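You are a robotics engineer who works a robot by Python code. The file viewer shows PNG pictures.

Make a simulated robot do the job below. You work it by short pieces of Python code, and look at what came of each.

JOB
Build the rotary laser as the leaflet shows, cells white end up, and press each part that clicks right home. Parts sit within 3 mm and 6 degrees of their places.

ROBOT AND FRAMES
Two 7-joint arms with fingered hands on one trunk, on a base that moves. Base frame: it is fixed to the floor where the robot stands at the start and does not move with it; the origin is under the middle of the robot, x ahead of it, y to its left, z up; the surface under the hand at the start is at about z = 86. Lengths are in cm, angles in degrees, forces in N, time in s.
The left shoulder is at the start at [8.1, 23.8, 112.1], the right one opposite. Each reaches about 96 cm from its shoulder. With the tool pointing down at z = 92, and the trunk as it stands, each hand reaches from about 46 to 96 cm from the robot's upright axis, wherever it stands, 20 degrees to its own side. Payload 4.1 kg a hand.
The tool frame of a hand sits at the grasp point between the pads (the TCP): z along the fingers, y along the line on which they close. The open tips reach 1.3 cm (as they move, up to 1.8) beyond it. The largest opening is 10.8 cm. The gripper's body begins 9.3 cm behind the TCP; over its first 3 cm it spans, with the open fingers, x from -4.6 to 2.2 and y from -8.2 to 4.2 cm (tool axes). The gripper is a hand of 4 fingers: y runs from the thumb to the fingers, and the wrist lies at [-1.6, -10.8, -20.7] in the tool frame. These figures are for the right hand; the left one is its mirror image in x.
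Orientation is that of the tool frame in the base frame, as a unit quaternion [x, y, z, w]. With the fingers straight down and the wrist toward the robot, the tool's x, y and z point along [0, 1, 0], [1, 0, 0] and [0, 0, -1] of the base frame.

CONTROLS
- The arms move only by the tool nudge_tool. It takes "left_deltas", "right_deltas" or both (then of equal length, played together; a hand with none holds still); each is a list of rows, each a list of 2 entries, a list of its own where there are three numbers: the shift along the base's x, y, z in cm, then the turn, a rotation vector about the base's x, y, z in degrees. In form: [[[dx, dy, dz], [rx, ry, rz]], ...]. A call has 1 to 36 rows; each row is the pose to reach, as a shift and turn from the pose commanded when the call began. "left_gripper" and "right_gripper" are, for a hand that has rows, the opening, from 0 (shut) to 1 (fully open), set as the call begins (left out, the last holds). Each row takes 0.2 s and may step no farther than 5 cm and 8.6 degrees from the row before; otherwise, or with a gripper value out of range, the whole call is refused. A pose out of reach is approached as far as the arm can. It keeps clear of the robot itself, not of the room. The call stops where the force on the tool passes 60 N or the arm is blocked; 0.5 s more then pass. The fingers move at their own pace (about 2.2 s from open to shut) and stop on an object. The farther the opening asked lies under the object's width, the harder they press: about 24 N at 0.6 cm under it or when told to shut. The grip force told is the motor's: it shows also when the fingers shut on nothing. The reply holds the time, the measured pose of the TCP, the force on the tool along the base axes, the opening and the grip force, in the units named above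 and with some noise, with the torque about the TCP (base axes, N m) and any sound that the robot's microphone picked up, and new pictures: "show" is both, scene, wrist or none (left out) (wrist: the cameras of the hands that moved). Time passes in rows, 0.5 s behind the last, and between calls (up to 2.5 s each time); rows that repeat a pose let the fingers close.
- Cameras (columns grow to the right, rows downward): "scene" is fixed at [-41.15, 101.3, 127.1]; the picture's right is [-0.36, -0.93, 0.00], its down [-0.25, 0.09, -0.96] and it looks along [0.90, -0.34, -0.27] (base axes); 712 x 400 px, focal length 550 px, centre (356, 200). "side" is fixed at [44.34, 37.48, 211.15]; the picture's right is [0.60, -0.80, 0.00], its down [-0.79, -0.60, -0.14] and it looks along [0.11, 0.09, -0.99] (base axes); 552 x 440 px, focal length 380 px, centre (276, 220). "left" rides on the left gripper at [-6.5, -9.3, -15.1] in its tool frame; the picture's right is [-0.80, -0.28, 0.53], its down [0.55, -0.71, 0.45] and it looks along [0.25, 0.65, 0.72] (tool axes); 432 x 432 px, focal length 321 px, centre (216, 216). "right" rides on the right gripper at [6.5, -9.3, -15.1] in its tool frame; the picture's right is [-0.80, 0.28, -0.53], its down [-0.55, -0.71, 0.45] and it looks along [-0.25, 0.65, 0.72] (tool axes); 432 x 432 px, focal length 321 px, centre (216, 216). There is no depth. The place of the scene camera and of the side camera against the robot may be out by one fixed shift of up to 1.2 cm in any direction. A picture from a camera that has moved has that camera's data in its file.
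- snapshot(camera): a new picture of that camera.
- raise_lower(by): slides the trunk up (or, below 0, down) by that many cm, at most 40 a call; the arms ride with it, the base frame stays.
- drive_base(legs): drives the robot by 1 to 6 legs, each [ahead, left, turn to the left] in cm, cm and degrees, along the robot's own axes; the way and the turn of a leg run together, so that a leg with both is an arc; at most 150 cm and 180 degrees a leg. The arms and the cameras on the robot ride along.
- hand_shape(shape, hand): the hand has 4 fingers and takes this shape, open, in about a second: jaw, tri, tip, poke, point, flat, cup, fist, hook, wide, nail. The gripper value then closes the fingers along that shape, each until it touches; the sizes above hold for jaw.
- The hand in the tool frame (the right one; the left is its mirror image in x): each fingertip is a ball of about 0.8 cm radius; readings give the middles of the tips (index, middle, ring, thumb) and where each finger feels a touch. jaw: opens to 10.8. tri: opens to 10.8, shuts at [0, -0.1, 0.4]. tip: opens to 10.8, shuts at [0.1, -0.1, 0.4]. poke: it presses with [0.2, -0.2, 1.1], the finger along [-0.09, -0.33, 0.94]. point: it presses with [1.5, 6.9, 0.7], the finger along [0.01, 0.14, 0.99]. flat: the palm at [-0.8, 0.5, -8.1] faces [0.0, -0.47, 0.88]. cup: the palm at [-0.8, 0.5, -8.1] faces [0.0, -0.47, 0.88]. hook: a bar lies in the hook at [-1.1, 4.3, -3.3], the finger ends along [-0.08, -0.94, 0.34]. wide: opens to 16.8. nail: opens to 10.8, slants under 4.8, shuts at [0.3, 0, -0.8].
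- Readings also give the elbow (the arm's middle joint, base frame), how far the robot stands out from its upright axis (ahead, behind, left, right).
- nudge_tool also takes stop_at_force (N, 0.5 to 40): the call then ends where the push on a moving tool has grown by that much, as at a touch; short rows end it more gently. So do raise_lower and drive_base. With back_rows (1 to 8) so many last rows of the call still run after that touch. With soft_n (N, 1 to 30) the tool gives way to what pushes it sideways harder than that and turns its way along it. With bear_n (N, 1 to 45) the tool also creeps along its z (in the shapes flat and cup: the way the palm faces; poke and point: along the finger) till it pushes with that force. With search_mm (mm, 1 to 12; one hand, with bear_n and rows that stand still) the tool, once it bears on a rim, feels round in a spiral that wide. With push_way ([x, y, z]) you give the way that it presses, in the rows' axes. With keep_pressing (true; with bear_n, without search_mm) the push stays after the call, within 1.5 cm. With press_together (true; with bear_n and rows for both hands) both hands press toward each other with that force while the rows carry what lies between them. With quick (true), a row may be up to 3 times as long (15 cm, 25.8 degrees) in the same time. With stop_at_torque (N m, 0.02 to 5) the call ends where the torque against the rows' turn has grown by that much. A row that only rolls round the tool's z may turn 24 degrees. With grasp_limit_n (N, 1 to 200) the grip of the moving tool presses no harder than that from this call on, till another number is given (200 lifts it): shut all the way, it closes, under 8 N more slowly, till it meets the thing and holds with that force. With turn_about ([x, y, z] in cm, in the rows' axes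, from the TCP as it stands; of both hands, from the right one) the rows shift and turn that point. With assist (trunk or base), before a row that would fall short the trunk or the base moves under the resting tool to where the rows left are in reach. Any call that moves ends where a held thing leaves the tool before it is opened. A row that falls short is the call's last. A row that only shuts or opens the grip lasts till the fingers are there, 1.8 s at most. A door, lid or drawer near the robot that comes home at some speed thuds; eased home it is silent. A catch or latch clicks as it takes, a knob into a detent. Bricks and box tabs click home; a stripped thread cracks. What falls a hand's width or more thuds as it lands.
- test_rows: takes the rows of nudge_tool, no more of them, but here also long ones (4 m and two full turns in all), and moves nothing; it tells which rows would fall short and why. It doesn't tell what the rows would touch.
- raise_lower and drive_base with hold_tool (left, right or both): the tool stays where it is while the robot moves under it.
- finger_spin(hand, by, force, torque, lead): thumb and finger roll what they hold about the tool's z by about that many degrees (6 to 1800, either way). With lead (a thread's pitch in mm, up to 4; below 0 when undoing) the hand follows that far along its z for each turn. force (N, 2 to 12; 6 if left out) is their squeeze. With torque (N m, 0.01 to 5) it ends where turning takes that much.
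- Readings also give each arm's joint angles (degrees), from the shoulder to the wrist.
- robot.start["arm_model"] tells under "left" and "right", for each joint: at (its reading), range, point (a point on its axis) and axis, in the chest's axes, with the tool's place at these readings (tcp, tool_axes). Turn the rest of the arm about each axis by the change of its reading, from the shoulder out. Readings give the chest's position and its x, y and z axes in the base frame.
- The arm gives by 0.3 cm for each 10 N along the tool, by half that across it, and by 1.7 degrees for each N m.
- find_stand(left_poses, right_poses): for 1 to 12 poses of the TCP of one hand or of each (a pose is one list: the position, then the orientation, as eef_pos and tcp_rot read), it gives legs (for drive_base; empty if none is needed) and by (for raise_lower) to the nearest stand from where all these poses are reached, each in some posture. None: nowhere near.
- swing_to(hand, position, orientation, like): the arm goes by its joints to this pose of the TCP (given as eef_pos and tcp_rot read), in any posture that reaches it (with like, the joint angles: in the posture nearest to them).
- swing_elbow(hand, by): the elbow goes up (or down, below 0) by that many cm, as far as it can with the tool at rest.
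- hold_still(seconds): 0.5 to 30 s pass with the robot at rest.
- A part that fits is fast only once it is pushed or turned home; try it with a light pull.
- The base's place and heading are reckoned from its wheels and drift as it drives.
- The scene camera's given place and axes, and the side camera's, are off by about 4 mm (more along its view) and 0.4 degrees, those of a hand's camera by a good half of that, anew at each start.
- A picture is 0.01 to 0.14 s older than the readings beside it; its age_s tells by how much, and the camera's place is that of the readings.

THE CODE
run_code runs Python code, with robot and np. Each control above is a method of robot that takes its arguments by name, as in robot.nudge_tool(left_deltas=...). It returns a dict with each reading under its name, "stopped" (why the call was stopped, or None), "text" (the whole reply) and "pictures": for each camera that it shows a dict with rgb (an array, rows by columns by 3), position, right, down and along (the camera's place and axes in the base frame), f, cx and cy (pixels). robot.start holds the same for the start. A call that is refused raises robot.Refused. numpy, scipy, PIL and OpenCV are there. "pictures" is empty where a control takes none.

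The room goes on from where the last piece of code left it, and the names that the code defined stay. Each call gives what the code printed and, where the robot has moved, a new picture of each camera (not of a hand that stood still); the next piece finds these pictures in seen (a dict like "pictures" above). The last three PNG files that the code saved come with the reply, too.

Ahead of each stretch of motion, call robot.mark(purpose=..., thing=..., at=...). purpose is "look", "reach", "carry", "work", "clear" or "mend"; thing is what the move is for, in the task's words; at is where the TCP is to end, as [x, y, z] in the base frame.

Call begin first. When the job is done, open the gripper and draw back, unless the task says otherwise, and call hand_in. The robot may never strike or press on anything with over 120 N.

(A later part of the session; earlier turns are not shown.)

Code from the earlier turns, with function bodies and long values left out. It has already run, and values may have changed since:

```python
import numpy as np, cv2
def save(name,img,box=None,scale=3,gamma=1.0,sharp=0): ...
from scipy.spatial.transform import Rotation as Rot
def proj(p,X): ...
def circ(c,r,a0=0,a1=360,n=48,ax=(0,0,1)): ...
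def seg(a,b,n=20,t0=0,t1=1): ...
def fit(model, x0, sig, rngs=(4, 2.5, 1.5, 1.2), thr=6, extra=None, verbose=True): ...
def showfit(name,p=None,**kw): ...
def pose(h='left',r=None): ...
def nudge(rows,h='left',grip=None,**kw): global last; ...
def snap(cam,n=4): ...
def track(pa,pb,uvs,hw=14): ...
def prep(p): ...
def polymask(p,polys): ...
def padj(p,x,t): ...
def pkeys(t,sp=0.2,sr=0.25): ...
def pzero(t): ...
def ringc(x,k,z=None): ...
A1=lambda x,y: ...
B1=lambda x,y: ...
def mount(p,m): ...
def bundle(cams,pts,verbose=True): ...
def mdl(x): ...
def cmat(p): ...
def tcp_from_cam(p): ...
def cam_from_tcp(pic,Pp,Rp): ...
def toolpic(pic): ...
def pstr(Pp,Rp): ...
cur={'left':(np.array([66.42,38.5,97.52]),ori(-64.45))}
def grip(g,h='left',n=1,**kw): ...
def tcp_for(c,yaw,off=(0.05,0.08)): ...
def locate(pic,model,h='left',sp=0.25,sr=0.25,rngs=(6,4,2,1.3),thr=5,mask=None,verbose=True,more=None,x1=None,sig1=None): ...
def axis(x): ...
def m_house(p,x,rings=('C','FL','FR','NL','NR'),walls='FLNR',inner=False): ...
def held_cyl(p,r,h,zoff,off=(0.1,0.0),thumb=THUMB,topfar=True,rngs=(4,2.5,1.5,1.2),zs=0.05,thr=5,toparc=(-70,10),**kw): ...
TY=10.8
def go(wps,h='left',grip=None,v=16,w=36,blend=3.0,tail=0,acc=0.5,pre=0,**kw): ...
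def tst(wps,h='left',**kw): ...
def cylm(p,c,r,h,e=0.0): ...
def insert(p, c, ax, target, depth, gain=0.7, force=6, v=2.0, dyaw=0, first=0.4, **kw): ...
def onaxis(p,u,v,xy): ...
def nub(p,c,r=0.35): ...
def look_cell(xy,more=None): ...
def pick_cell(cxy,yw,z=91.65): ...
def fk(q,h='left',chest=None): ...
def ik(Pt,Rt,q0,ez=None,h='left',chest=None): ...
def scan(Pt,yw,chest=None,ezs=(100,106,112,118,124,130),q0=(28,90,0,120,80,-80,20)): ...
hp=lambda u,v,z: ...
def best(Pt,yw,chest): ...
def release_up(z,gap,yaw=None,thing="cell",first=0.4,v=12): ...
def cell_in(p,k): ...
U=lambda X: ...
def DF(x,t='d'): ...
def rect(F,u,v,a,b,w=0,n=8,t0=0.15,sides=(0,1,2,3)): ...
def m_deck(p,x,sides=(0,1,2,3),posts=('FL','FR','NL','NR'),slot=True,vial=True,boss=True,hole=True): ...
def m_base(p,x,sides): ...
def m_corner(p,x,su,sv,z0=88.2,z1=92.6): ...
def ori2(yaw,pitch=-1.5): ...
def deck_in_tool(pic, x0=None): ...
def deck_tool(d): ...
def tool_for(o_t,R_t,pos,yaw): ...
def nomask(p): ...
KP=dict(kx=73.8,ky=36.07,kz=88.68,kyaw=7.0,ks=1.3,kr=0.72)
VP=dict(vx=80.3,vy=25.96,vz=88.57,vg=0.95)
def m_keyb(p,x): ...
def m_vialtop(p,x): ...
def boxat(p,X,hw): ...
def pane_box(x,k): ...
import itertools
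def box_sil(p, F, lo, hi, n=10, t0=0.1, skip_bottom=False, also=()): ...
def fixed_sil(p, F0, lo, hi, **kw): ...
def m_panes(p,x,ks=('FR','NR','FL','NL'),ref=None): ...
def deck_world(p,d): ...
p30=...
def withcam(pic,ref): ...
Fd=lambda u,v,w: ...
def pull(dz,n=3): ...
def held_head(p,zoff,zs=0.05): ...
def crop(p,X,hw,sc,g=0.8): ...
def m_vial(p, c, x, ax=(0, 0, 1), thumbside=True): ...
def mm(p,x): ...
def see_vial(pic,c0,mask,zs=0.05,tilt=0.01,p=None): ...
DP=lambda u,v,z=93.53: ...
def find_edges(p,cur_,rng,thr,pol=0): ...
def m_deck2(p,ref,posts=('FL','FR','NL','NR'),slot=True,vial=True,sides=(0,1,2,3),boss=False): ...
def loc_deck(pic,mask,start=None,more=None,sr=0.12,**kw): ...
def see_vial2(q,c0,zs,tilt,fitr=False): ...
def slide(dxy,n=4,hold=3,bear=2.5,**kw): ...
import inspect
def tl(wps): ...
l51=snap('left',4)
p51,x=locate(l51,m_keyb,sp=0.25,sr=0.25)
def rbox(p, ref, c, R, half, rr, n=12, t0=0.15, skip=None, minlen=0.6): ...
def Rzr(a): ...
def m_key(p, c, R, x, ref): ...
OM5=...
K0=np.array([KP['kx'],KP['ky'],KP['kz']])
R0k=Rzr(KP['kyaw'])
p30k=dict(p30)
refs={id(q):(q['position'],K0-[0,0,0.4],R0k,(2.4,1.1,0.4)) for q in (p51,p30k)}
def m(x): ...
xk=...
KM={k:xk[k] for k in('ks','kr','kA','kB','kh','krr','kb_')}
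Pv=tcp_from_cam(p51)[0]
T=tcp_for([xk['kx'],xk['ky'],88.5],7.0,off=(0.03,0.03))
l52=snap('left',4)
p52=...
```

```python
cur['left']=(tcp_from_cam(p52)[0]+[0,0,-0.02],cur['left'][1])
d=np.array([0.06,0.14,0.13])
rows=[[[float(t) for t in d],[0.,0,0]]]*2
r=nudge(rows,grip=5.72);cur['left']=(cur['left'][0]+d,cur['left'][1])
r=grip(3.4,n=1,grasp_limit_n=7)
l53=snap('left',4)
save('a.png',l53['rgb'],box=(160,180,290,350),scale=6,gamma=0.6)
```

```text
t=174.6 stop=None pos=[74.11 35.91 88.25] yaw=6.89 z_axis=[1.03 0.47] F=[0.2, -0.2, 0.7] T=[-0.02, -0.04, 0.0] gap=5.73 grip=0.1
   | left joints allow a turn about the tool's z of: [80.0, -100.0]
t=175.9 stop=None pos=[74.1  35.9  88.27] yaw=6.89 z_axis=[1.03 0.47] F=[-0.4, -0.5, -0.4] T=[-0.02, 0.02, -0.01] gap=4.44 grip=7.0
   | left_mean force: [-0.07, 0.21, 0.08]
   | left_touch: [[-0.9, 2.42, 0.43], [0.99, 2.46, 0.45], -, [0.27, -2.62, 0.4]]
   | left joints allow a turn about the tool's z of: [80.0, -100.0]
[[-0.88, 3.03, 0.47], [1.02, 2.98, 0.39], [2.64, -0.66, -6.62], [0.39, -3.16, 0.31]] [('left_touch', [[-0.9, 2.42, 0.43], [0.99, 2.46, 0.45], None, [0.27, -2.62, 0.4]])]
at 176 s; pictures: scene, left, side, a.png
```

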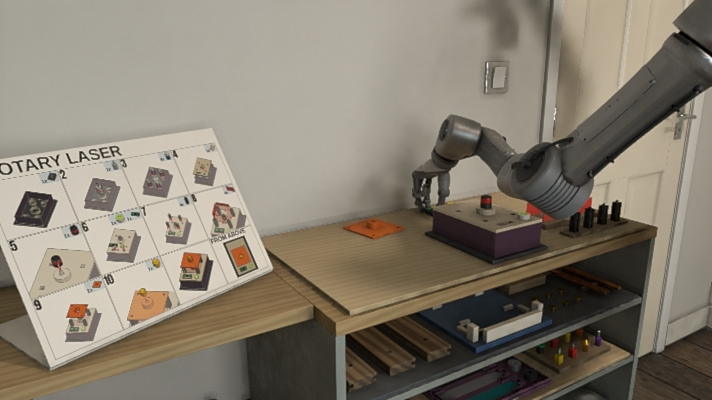

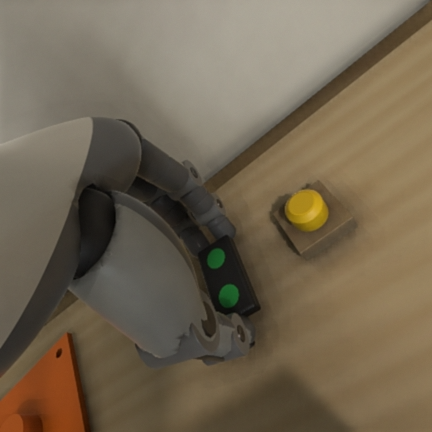

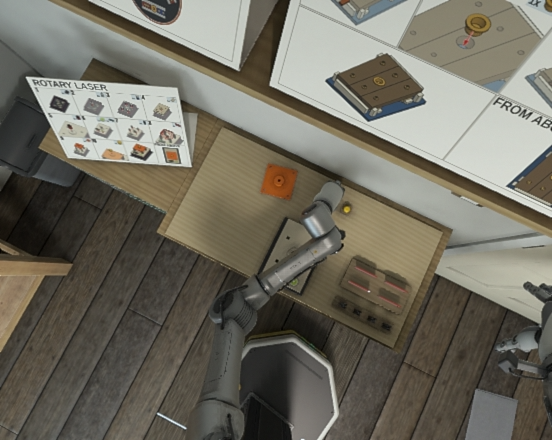

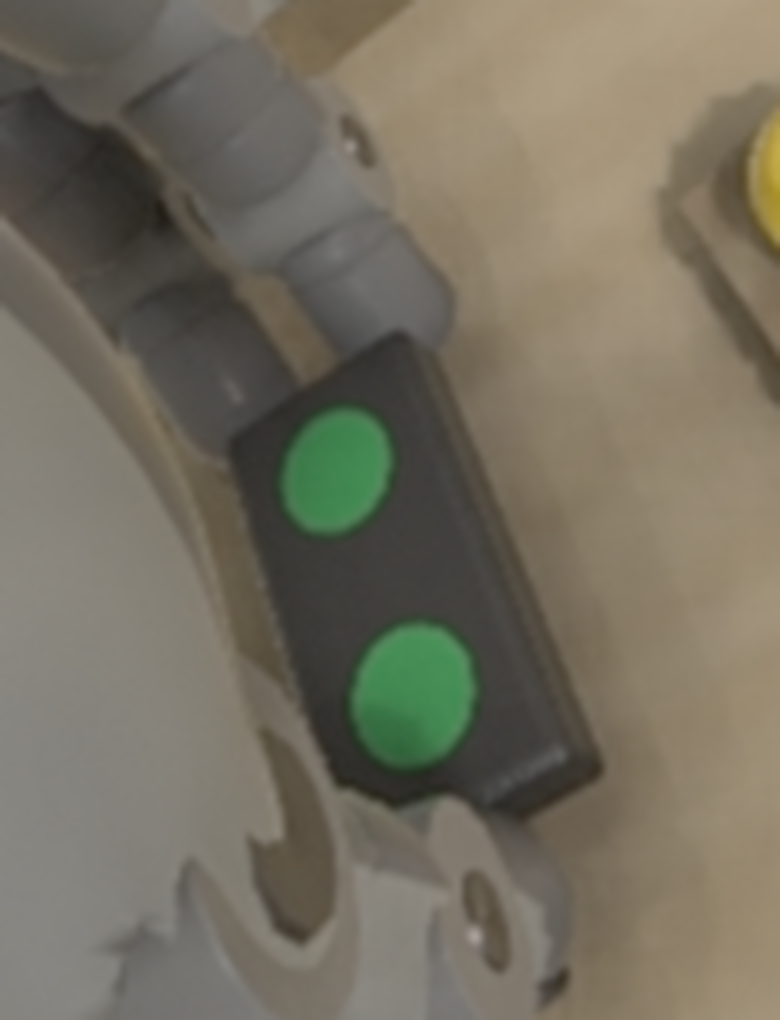

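```python
TH5=[(0,140),(95,115),(135,122),(146,138),(190,158),(200,162),(200,235),(196,252),(201,289),(216,309),(226,313),(236,311),(245,316),(259,332),(259,360),(245,372),(205,378),(145,376),(130,350),(70,292),(0,375)]
def key_in(p,c0,R0k_,zs=0.3,tilt=0.3,free={},mask=None,rngs=(4,2.5,1.5,1.2)):
    q=dict(p);polymask(q,[mask or TH5])
    ref=(q['position'],c0-R0k_.apply([0,0,0.45]),R0k_,(2.45,1.15,0.45))
    def RR(x): return Rot.from_rotvec(np.radians([x['ra'],x['rb'],x['rc']]))*R0k_
    def m(x): return m_key(q,np.array([x['x'],x['y'],x['z']]),RR(x),x,ref)
    x=fit(m,{**KM,'x':c0[0],'y':c0[1],'z':c0[2],'ra':0,'rb':0,'rc':0},dict(x=.3,y=.3,z=zs,ra=tilt,rb=tilt,rc=2,**free),rngs=rngs,thr=4)
    c=np.array([x['x'],x['y'],x['z']]);R=RR(x);Pp,Rp=tcp_from_cam(q)
    ct=Rp.inv().apply(c-Pp);o=Rp.inv().apply(q['position']-Pp)
    print('top in tool',ct,'long axis in tool',Rp.inv().apply(R.apply([1,0,0]))*57.3,'up in tool',Rp.inv().apply(R.apply([0,0,1]))*57.3)
    print('world',c,'yaw',np.degrees(np.arctan2(*R.apply([1,0,0])[1::-1])),'up',R.apply([0,0,1])[:2]*57.3)
    return x,c,R,ct,o
p53=cam_from_tcp(l53,*cur['left'])
x,c,R,ct,o=key_in(p53,np.array([xk['kx'],xk['ky'],xk['kz']]),Rzr(7.0))
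for yy in(-0.05,-0.09,-0.13): t=(yy-o[1])/(ct[1]-o[1]);print(o+t*(ct-o))
showfit('a.png',box=(160,200,290,350),scale=7,gamma=0.6)
```

```text
x=73.881(0.022) y=35.978(0.019) z=88.530(0.038) ra=-0.021(0.269) rb=-0.310(0.245) rc=-0.274(0.220)
n 87 med|r| 0.13
top in tool [-0.02  0.06  0.02] long axis in tool [-0.27 57.3   0.69] up in tool [  0.06   0.7  -57.3 ]
world [73.88 35.98 88.53] yaw 6.726009780640238 up [-0.31  0.02]
[-0.09 -0.05 -0.15]
[-0.12 -0.09 -0.21]
[-0.15 -0.13 -0.28]
a.png box (160, 200, 290, 350) scale 7
at 176 s; pictures: a.png
```

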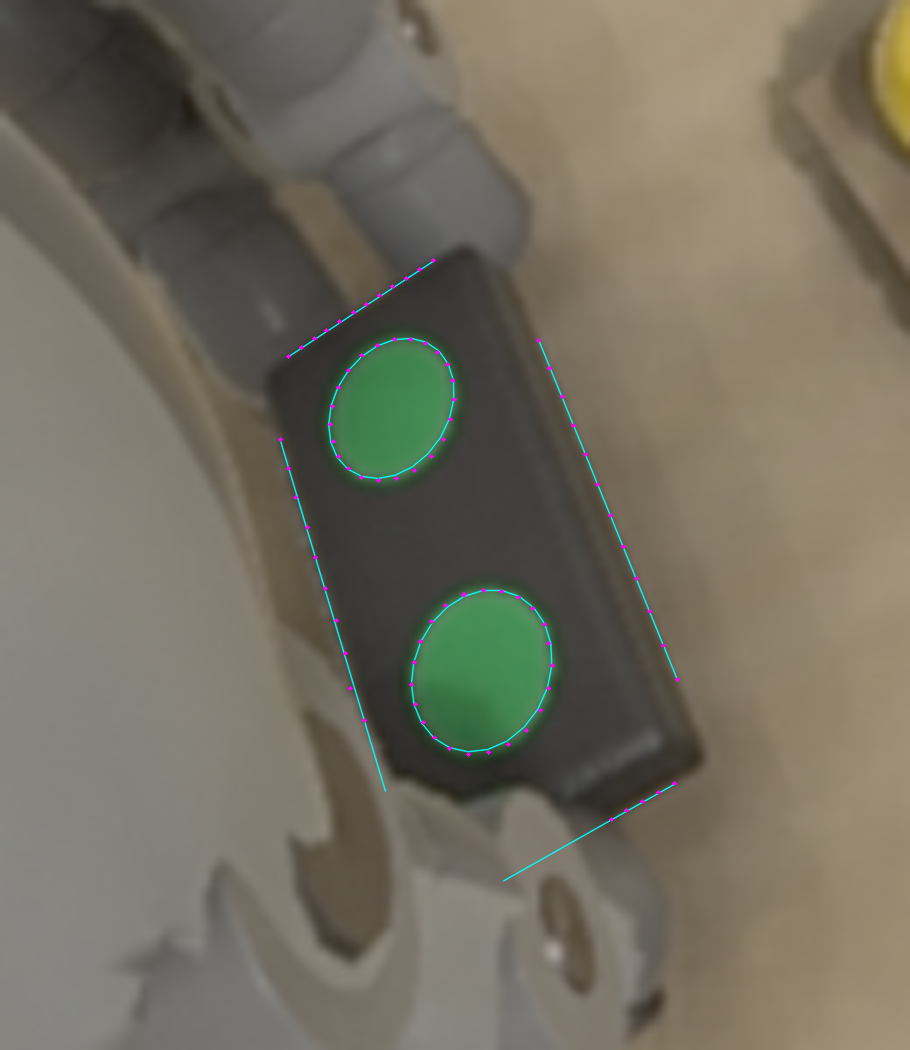

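```python
KH=DP(-7.3,2.0);print(KH)
Rk=ori2(TY-90+0.27,-0.7)
T=np.array([KH[0],KH[1],95.65])-Rk.apply([-0.04,0.03,0])
Pc=cur['left'][0]
wp=[((Pc[0],Pc[1],93),None),((Pc[0]-6,Pc[1],101),ori2(-8,-1)),((T[0]+3,T[1],101),ori2(-74,-0.7)),((T[0],T[1],99),Rk),(T,None)]
tst(wp)
robot.mark(purpose="carry",thing="keypad",at=[float(T[0]),float(T[1]),94.9])
r=go(wp,v=14,w=34,blend=2.5)
l54=snap('left',4);save('a.png',l54['rgb'],scale=2.5,gamma=0.8)
```

```text
[44.88 35.64 93.53]
16 every row is in reach
t=180.4 stop=None pos=[45.21 35.63 95.64] yaw=-78.98 z_axis=[-0.02 -1.04] F=[-0.7, 0.3, 0.2] T=[-0.02, -0.03, -0.02] gap=4.51 grip=7.6
   | left_touch: [[-1.06, 2.46, 0.39], [1.03, 2.38, 0.39], -, [0.27, -2.63, 0.26]]
   | left joints allow a turn about the tool's z of: [170.0, -170.0]
at 180 s; pictures: scene, left, side, a.png
```

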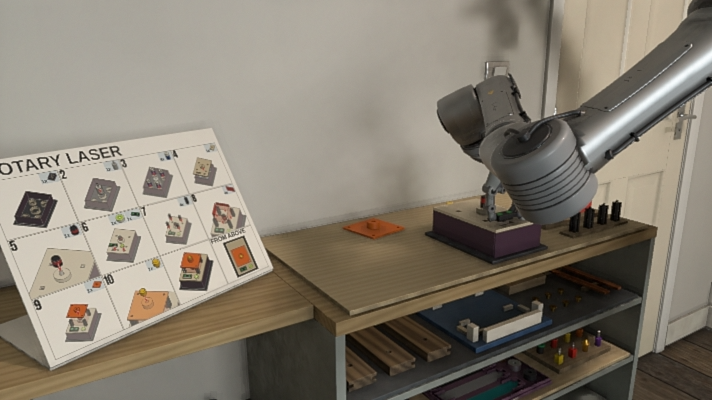

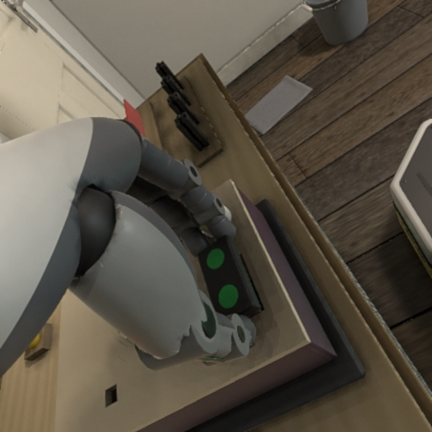

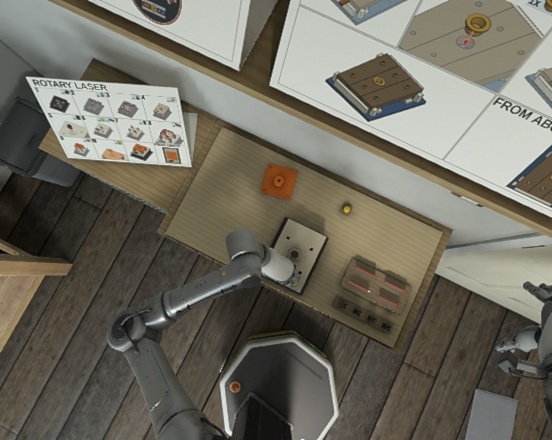

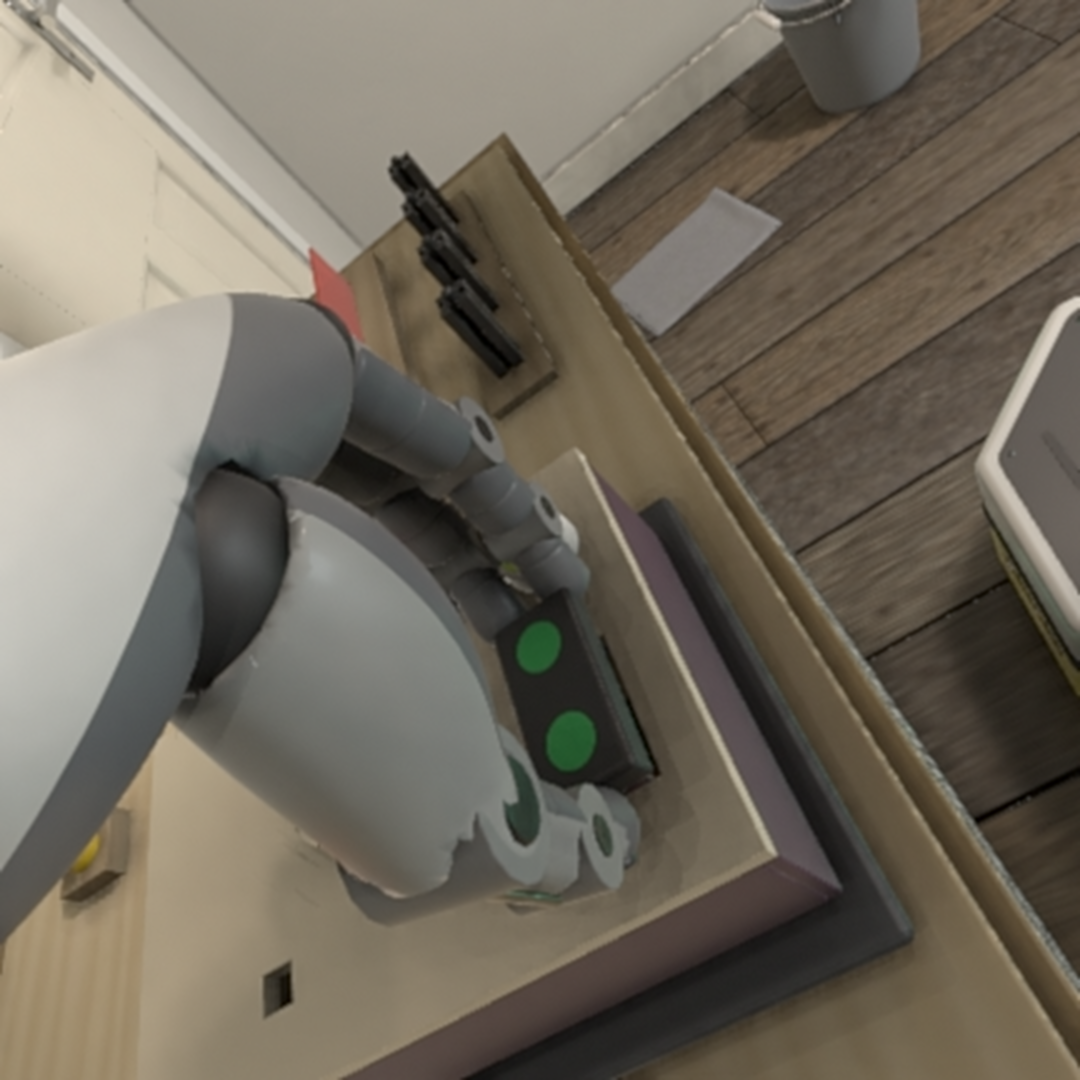

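```python
HM6=[(0,140),(95,115),(135,122),(146,138),(190,158),(225,200),(237,228),(243,252),(267,310),(259,332),(259,360),(245,368),(205,368),(145,374),(115,335),(66,292),(0,378)]
p54=loc_deck(l54,[HM6],posts=('FL',),vial=False,slot=False,sides=(0,1,2,3),sr=0.25)
showfit('a.png',box=(40,160,380,432),scale=3.4)
Pp,Rp=tcp_from_cam(p54)
x,c,R,ct,o=key_in(p54,Pp+Rp.apply([-0.02,0.06,0.02]),Rzr(TY-90),tilt=1)
showfit('b.png',box=(160,200,290,350),scale=7,gamma=0.6)
print(KH)
```

```text
Kx=0.185(0.029) Ky=0.083(0.051) Kz=-0.149(0.053) Ka=-0.222(0.140) Kb=-0.006(0.124) Kc=-0.022(0.056)
n 93 med|r| 0.07
vision TCP [45.1  35.7  95.53] yaw=-78.95 zax=[ 0.14 -0.91]  | cur [44.92 35.68 95.65] yaw=-78.93 zax=[ 0.13 -0.69]
a.png box (40, 160, 380, 432) scale 3.4
x=45.074(0.031) y=35.703(0.031) z=95.592(0.057) ra=-0.671(0.407) rb=1.373(0.545) rc=0.064(0.260)
n 81 med|r| 0.15
top in tool [-0.02 -0.01 -0.06] long axis in tool [-0.18 57.3   0.52] up in tool [  1.44   0.52 -57.28]
world [45.07 35.7  95.59] yaw -79.13074395717793 up [1.37 0.67]
b.png box (160, 200, 290, 350) scale 7
[44.88 35.64 93.53]
at 180 s; pictures: a.png, b.png
```

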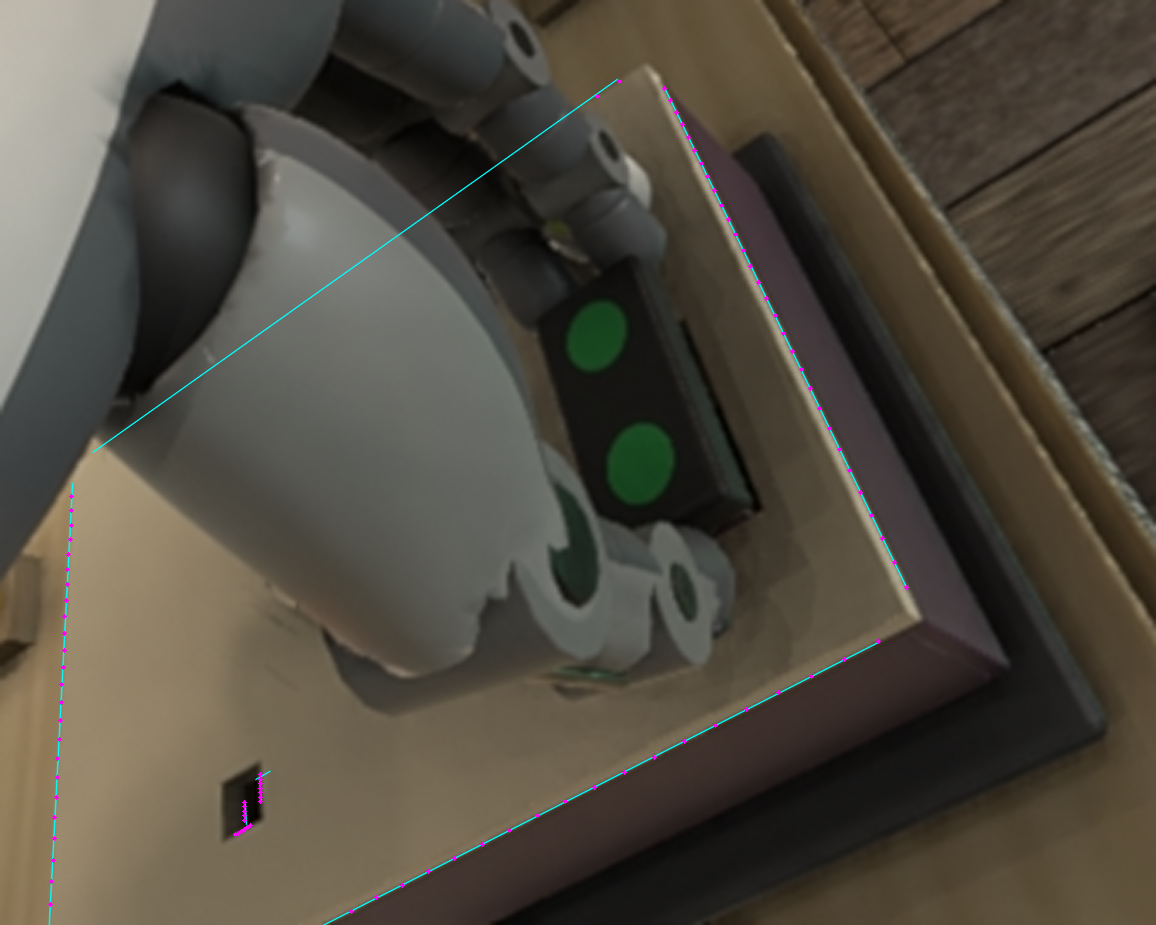

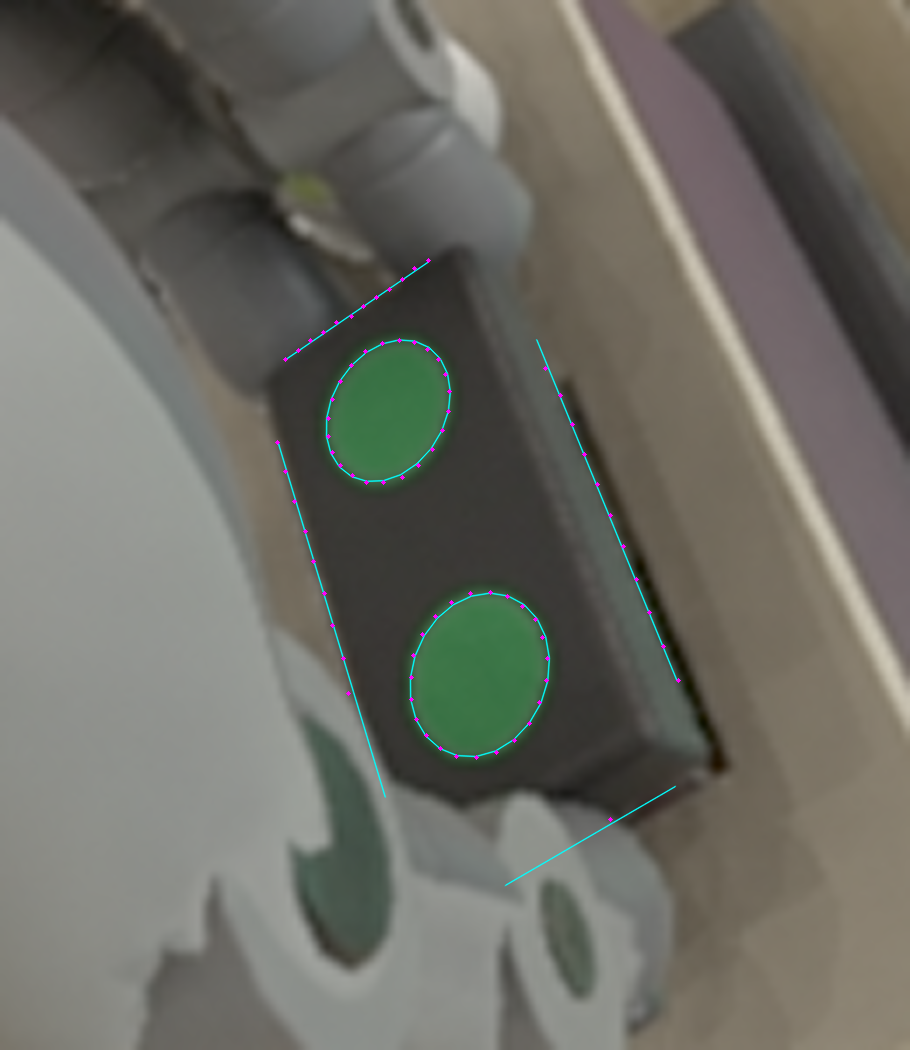

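```python
ax=np.array([0.6,0.4,57.3]);ax/=np.linalg.norm(ax)
cb=c-ax*1.5
r=insert(p54,cb,ax,KH,0.95,gain=0.6,force=4,v=1.5,dyaw=-0.05,first=0.3)
l55=snap('left',4)
save('a.png',l55['rgb'],box=(160,200,290,350),scale=7,gamma=0.6)
```

```text
t=182.1 stop=stopped in row 5 (left hand): the force on the tool changed by as much as was asked; the commanded pose now lies on the row's line, as far along as the tool got pos=[45.06 35.64 94.9 ] yaw=-78.98 z_axis=[ 0.64 -0.63] F=[0.9, -0.7, 1.3] T=[0.01, -0.02, -0.01] gap=4.6 grip=6.8
   | left_touch: [[-0.97, 2.41, 0.41], [0.93, 2.43, 0.41], -, [0.29, -2.55, 0.33]]
   | left joints allow a turn about the tool's z of: [170.0, -170.0]
   | stopped in row 5 (left hand): the force on the tool changed by as much as was asked; the commanded pose now lies on the row's line, as far along as the tool got
at 182 s; pictures: scene, left, side, a.png
```

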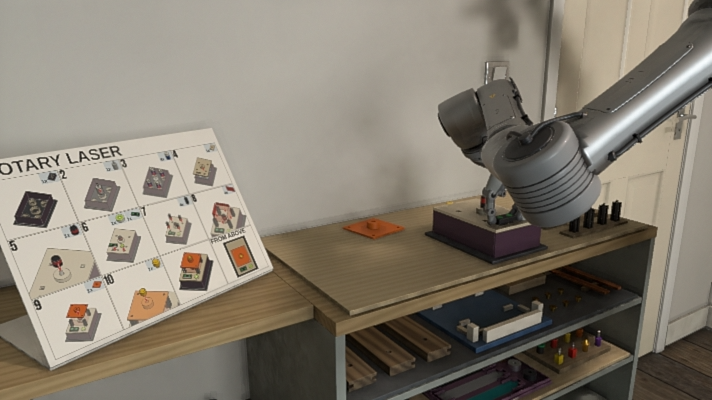

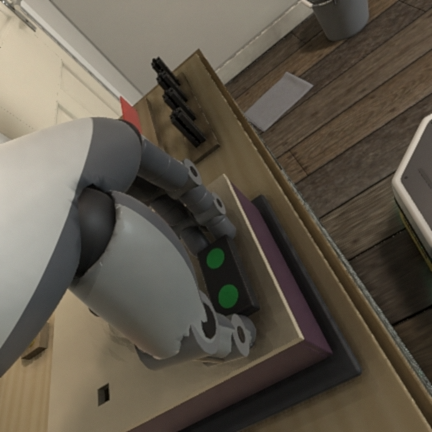

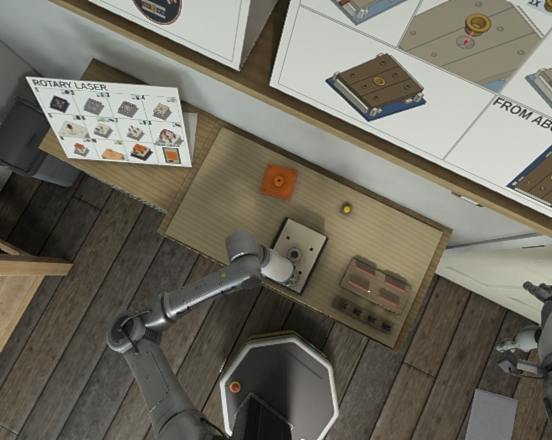

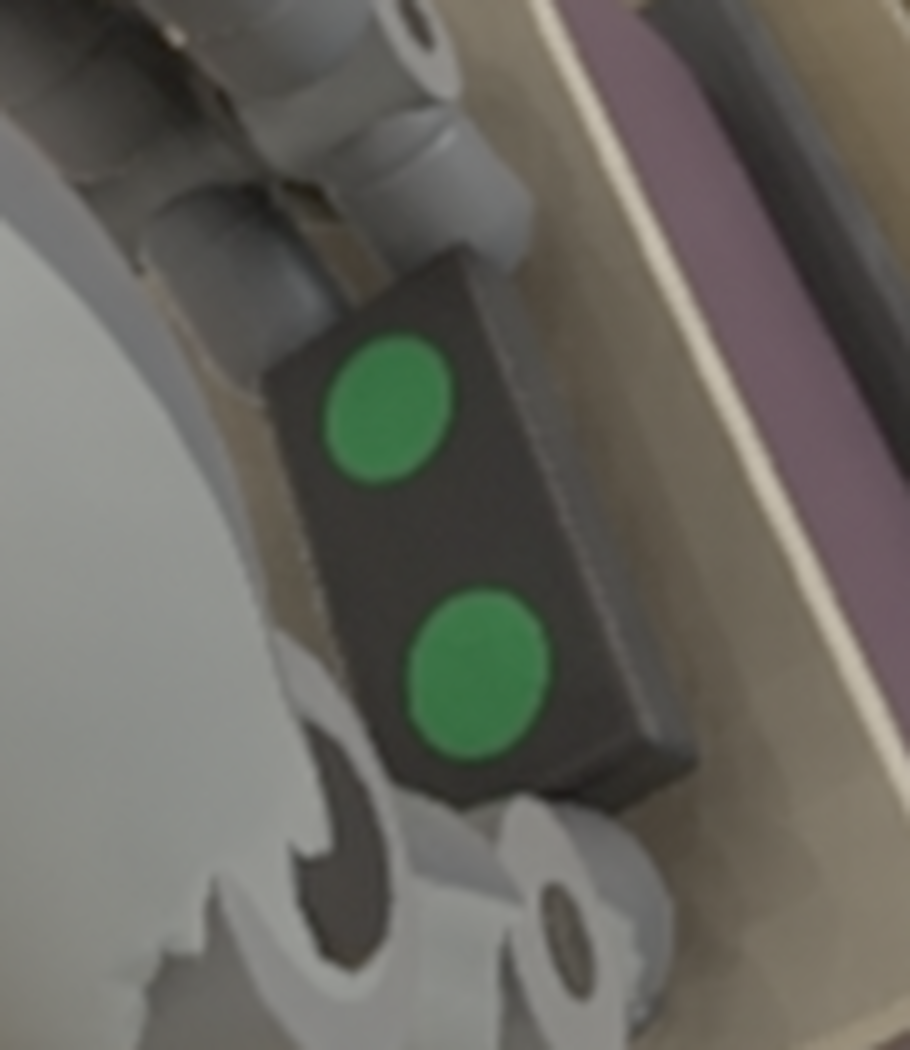

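```python
st=(np.array([44.9,35.66,94.9]),Rot.from_rotvec(np.radians([0.3,0.3,0]))*tcp_from_cam(p54)[1])
st=(st[0],pose()[1])
p55=loc_deck(l55,[HM6],start=st,posts=('FL',),vial=False,slot=False,sides=(0,1,2,3),sr=0.25)
Pp,Rp=tcp_from_cam(p55)
x,c,R,ct,o=key_in(p55,Pp+Rp.apply([-0.02,0.0,-0.05]),Rzr(TY-90),tilt=1.5)
showfit('b.png',box=(160,200,290,350),scale=7,gamma=0.6)
print(KH,'plug bottom',c-R.apply([0,0,1.5]))
uv=proj(p55,c[None])[0];print(onaxis(p55,uv[0],uv[1],KH))
print(track(l54,l55,[(215,258),(228,297)],hw=12),track(l53,l54,[(215,258),(228,297)],hw=12))
```

```text
Kx=0.054(0.025) Ky=0.136(0.050) Kz=-0.042(0.051) Ka=-0.160(0.139) Kb=-0.063(0.117) Kc=-0.005(0.056)
n 91 med|r| 0.06
vision TCP [44.97 35.75 94.89] yaw=-78.99 zax=[ 0.7  -0.79]  | cur [44.9  35.66 94.9 ] yaw=-78.98 zax=[ 0.64 -0.63]
x=44.993(0.037) y=35.699(0.036) z=94.873(0.068) ra=-1.493(0.468) rb=0.369(0.669) rc=-0.616(0.300)
n 72 med|r| 0.13
top in tool [0.01 0.06 0.02] long axis in tool [-0.82 57.29 -0.5 ] up in tool [  1.19  -0.48 -57.29]
world [44.99 35.7  94.87] yaw -79.8087326656128 up [0.38 1.49]
b.png box (160, 200, 290, 350) scale 7
[44.88 35.64 93.53] plug bottom [44.98 35.66 93.37]
(np.float64(94.91940131669256), np.float64(0.11955786050810366))
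[[-0.05 -0.43]
 [-0.09 -0.13]] [[-0.81  0.41]
 [-0.79  0.82]]
at 182 s; pictures: b.png
```

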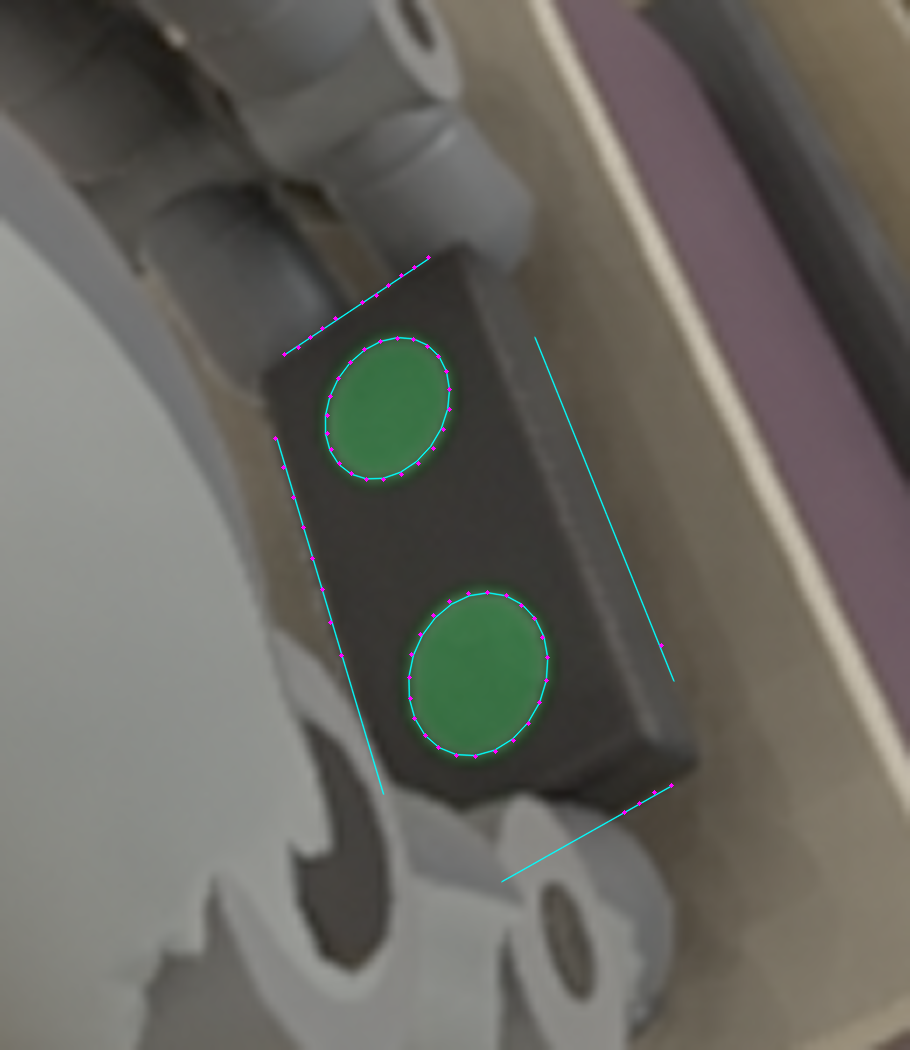

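```python
cur['left']=(tcp_from_cam(p55)[0],cur['left'][1])
robot.mark(purpose="work",thing="keypad",at=[44.85,35.69,94.8])
r=slide((-0.13,-0.07),n=3,hold=3,bear=2.5)
l56=snap('left',4)
st=(cur['left'][0],pose()[1])
p56=loc_deck(l56,[HM6],start=st,posts=('FL',),vial=False,slot=False,sides=(0,1,2,3),sr=0.25)
Pp,Rp=tcp_from_cam(p56)
x,c,R,ct,o=key_in(p56,Pp+Rp.apply([-0.02,0.0,-0.05]),Rzr(TY-90),tilt=1.5)
showfit('b.png',box=(160,200,290,350),scale=7,gamma=0.6)
print(KH,'plug bottom',c-R.apply([0,0,1.5]))
uv=proj(p56,c[None])[0];print(onaxis(p56,uv[0],uv[1],KH))
print(track(l55,l56,[(215,258),(228,297)],hw=12),track(l55,l56,[(103,395),(300,340),(232,180)],hw=12))
```

```text
t=183.8 stop=None pos=[44.93 35.66 94.85] yaw=-79.10 z_axis=[ 0.64 -0.63] F=[0.1, -0.8, 0.7] T=[0.02, 0.01, -0.01] gap=4.62 grip=7.2
   | left_mean force: [0.86, 0.3, 2.48]
   | left_touch: [[-1.0, 2.37, 0.45], [0.94, 2.41, 0.37], -, [0.18, -2.81, 0.42]]
   | left joints allow a turn about the tool's z of: [170.0, -170.0]
Kx=0.016(0.022) Ky=0.001(0.041) Kz=0.017(0.047) Ka=-0.104(0.121) Kb=0.003(0.099) Kc=0.025(0.053)
n 90 med|r| 0.05
vision TCP [44.86 35.66 94.87] yaw=-79.07 zax=[ 0.63 -0.73]  | cur [44.84 35.68 94.84] yaw=-79.10 zax=[ 0.64 -0.63]
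x=44.891(0.036) y=35.609(0.034) z=94.815(0.066) ra=-1.682(0.480) rb=-0.109(0.686) rc=-0.769(0.304)
n 75 med|r| 0.15
top in tool [0.02 0.06 0.06] long axis in tool [-0.89 57.29 -0.84] up in tool [  0.71  -0.83 -57.29]
world [44.89 35.61 94.82] yaw -79.96619150439723 up [-0.1   1.68]
b.png box (160, 200, 290, 350) scale 7
[44.88 35.64 93.53] plug bottom [44.89 35.56 93.32]
(np.float64(94.8522078775967), np.float64(0.016130908760352))
[[0.17 0.34]
 [0.32 0.37]] [[-1.74  2.26]
 [-1.65  2.36]
 [-1.42  1.42]]
at 184 s; pictures: scene, side, b.png
```

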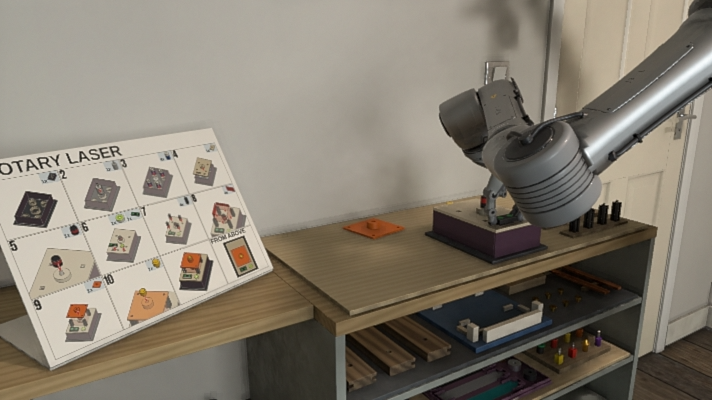

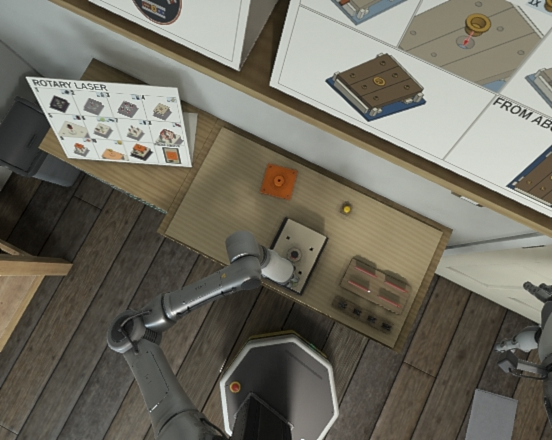

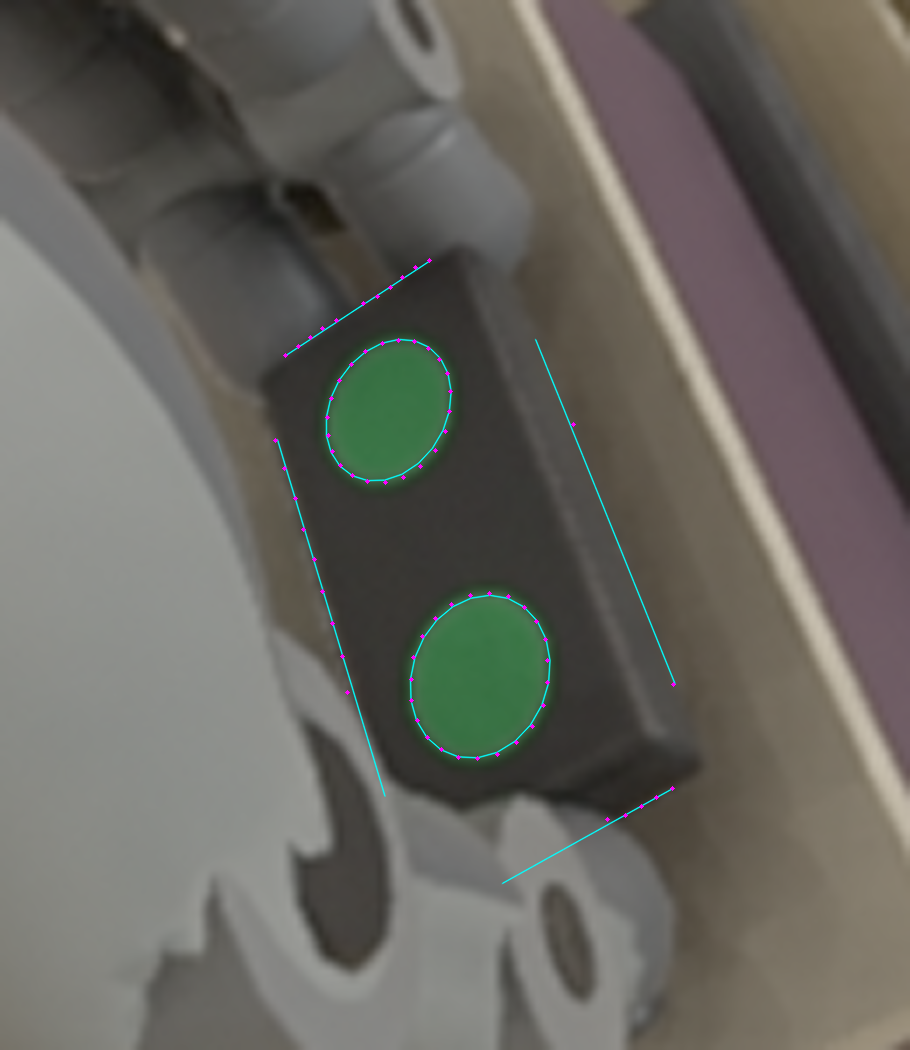

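```python
Pv=tcp_from_cam(p56)[0];cur['left']=(Pv-[0,0,0.06],cur['left'][1])
Pc,Rc=cur['left']
robot.mark(purpose="clear",thing="keypad",at=[float(Pc[0]),float(Pc[1]),97.4])
rows=[[[0.,0,z],[0.,0,0]] for z in (0.04,0.08,0.2,0.7,1.7,float(97.4-Pc[2]))]
r=nudge(rows,'left',5.4);cur['left']=(np.array([Pc[0],Pc[1],97.4]),Rc)
l57=snap('left',4);save('a.png',l57['rgb'],scale=2.5,gamma=0.8)
```

```text
t=186.3 stop=None pos=[45.01 35.46 97.45] yaw=-79.10 z_axis=[ 0.64 -0.63] F=[0.2, -1.0, -0.3] T=[-0.02, 0.03, 0.0] gap=5.43 grip=0.2
   | left joints allow a turn about the tool's z of: [170.0, -170.0]
at 186 s; pictures: scene, left, side, a.png
```

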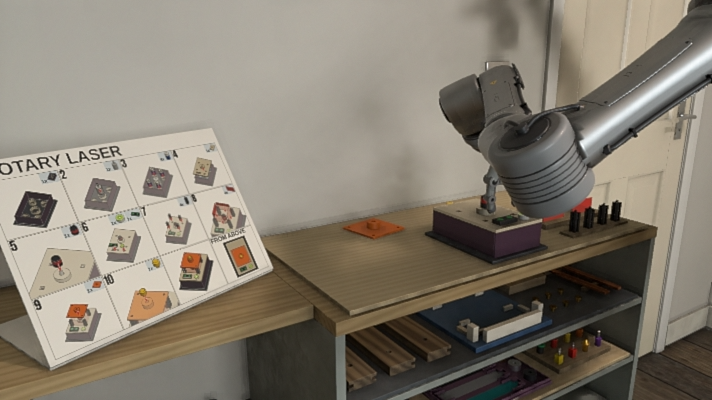

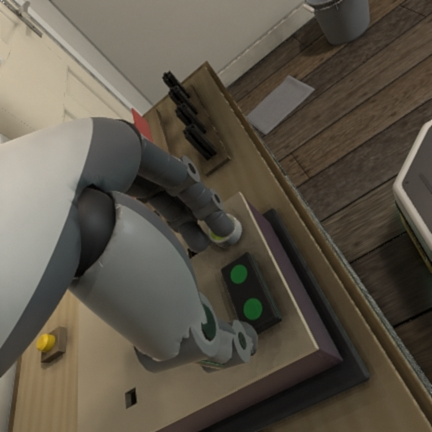

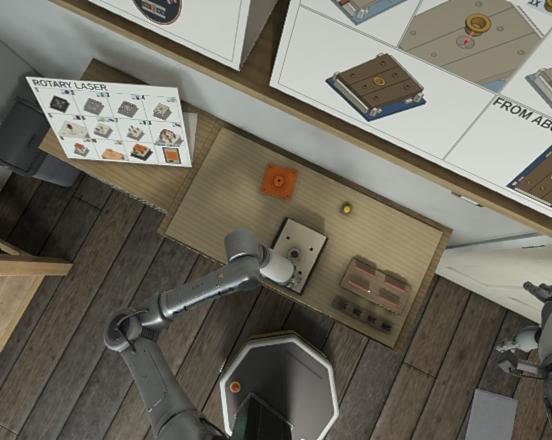

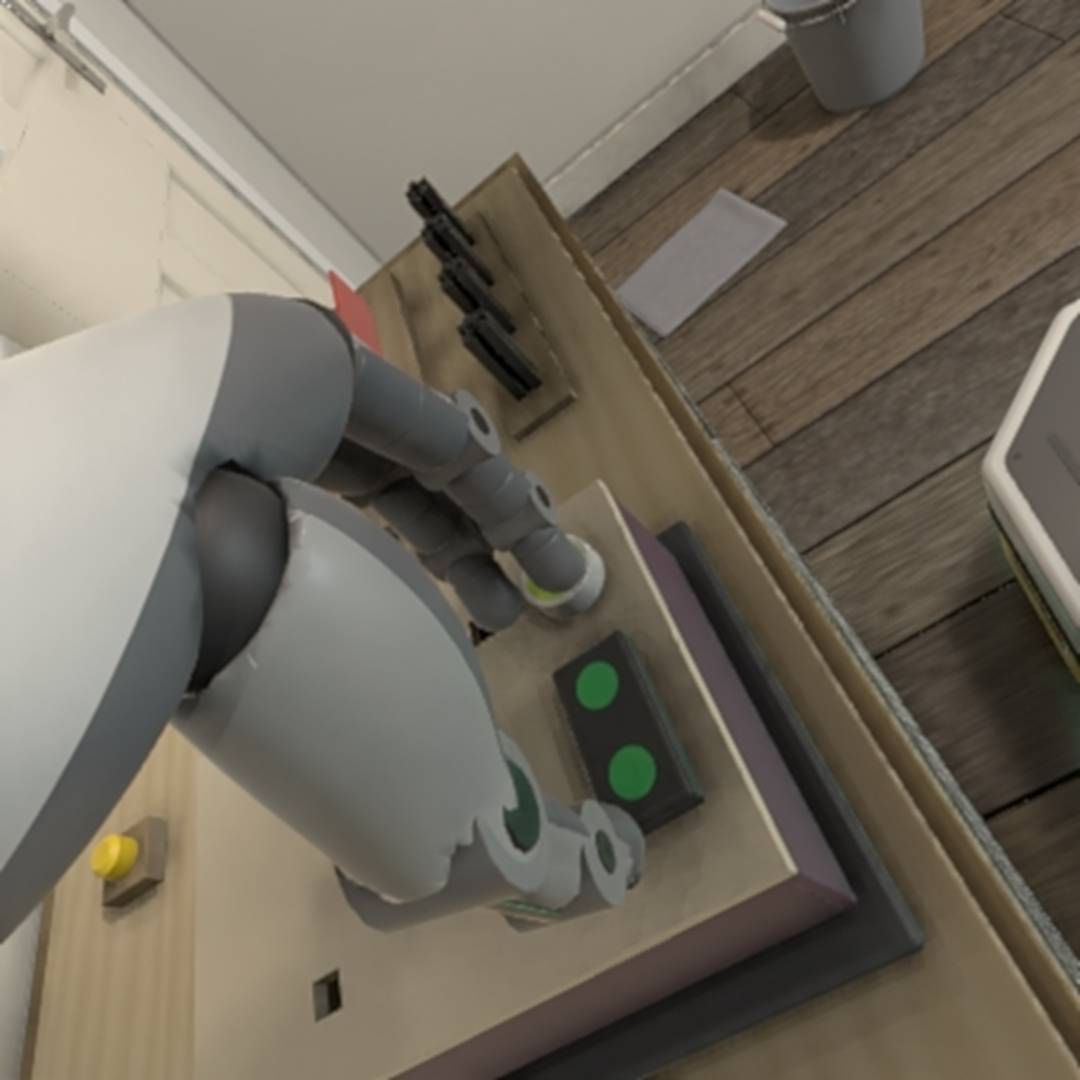

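```python
HM7=[(0,140),(95,115),(135,122),(146,138),(190,155),(222,195),(245,225),(243,245),(222,256),(245,252),(285,320),(260,336),(259,360),(245,368),(205,375),(145,376),(115,335),(66,292),(0,378)]
p57=loc_deck(l57,[HM7],posts=('FL',),vial=False,slot=False,sides=(0,1,2,3),sr=0.2)
x,c,R,ct,o=key_in(p57,np.array([KH[0],KH[1],94.55]),Rzr(TY-90),tilt=1.5,mask=OM5)
showfit('b.png',box=(190,200,310,350),scale=7,gamma=0.6)
uv=proj(p57,c[None])[0];print(onaxis(p57,uv[0],uv[1],KH))
```

```text
Kx=-0.008(0.033) Ky=0.012(0.053) Kz=-0.073(0.057) Ka=-0.053(0.136) Kb=-0.151(0.126) Kc=0.035(0.055)
n 96 med|r| 0.07
vision TCP [44.89 35.67 97.36] yaw=-78.95 zax=[ 0.79 -0.68]  | cur [44.86 35.66 97.4 ] yaw=-78.98 zax=[ 0.64 -0.63]
x=44.956(0.023) y=35.589(0.021) z=94.427(0.052) ra=-0.888(0.481) rb=-0.062(0.603) rc=0.429(0.261)
n 92 med|r| 0.11
top in tool [0.01 0.05 2.93] long axis in tool [ 0.18 57.3  -0.06] up in tool [  0.75  -0.06 -57.3 ]
world [44.96 35.59 94.43] yaw -78.7701932165123 up [-0.07  0.89]
b.png box (190, 200, 310, 350) scale 7
(np.float64(94.56150200039649), np.float64(0.015059552289871105))
at 186 s; pictures: b.png
```

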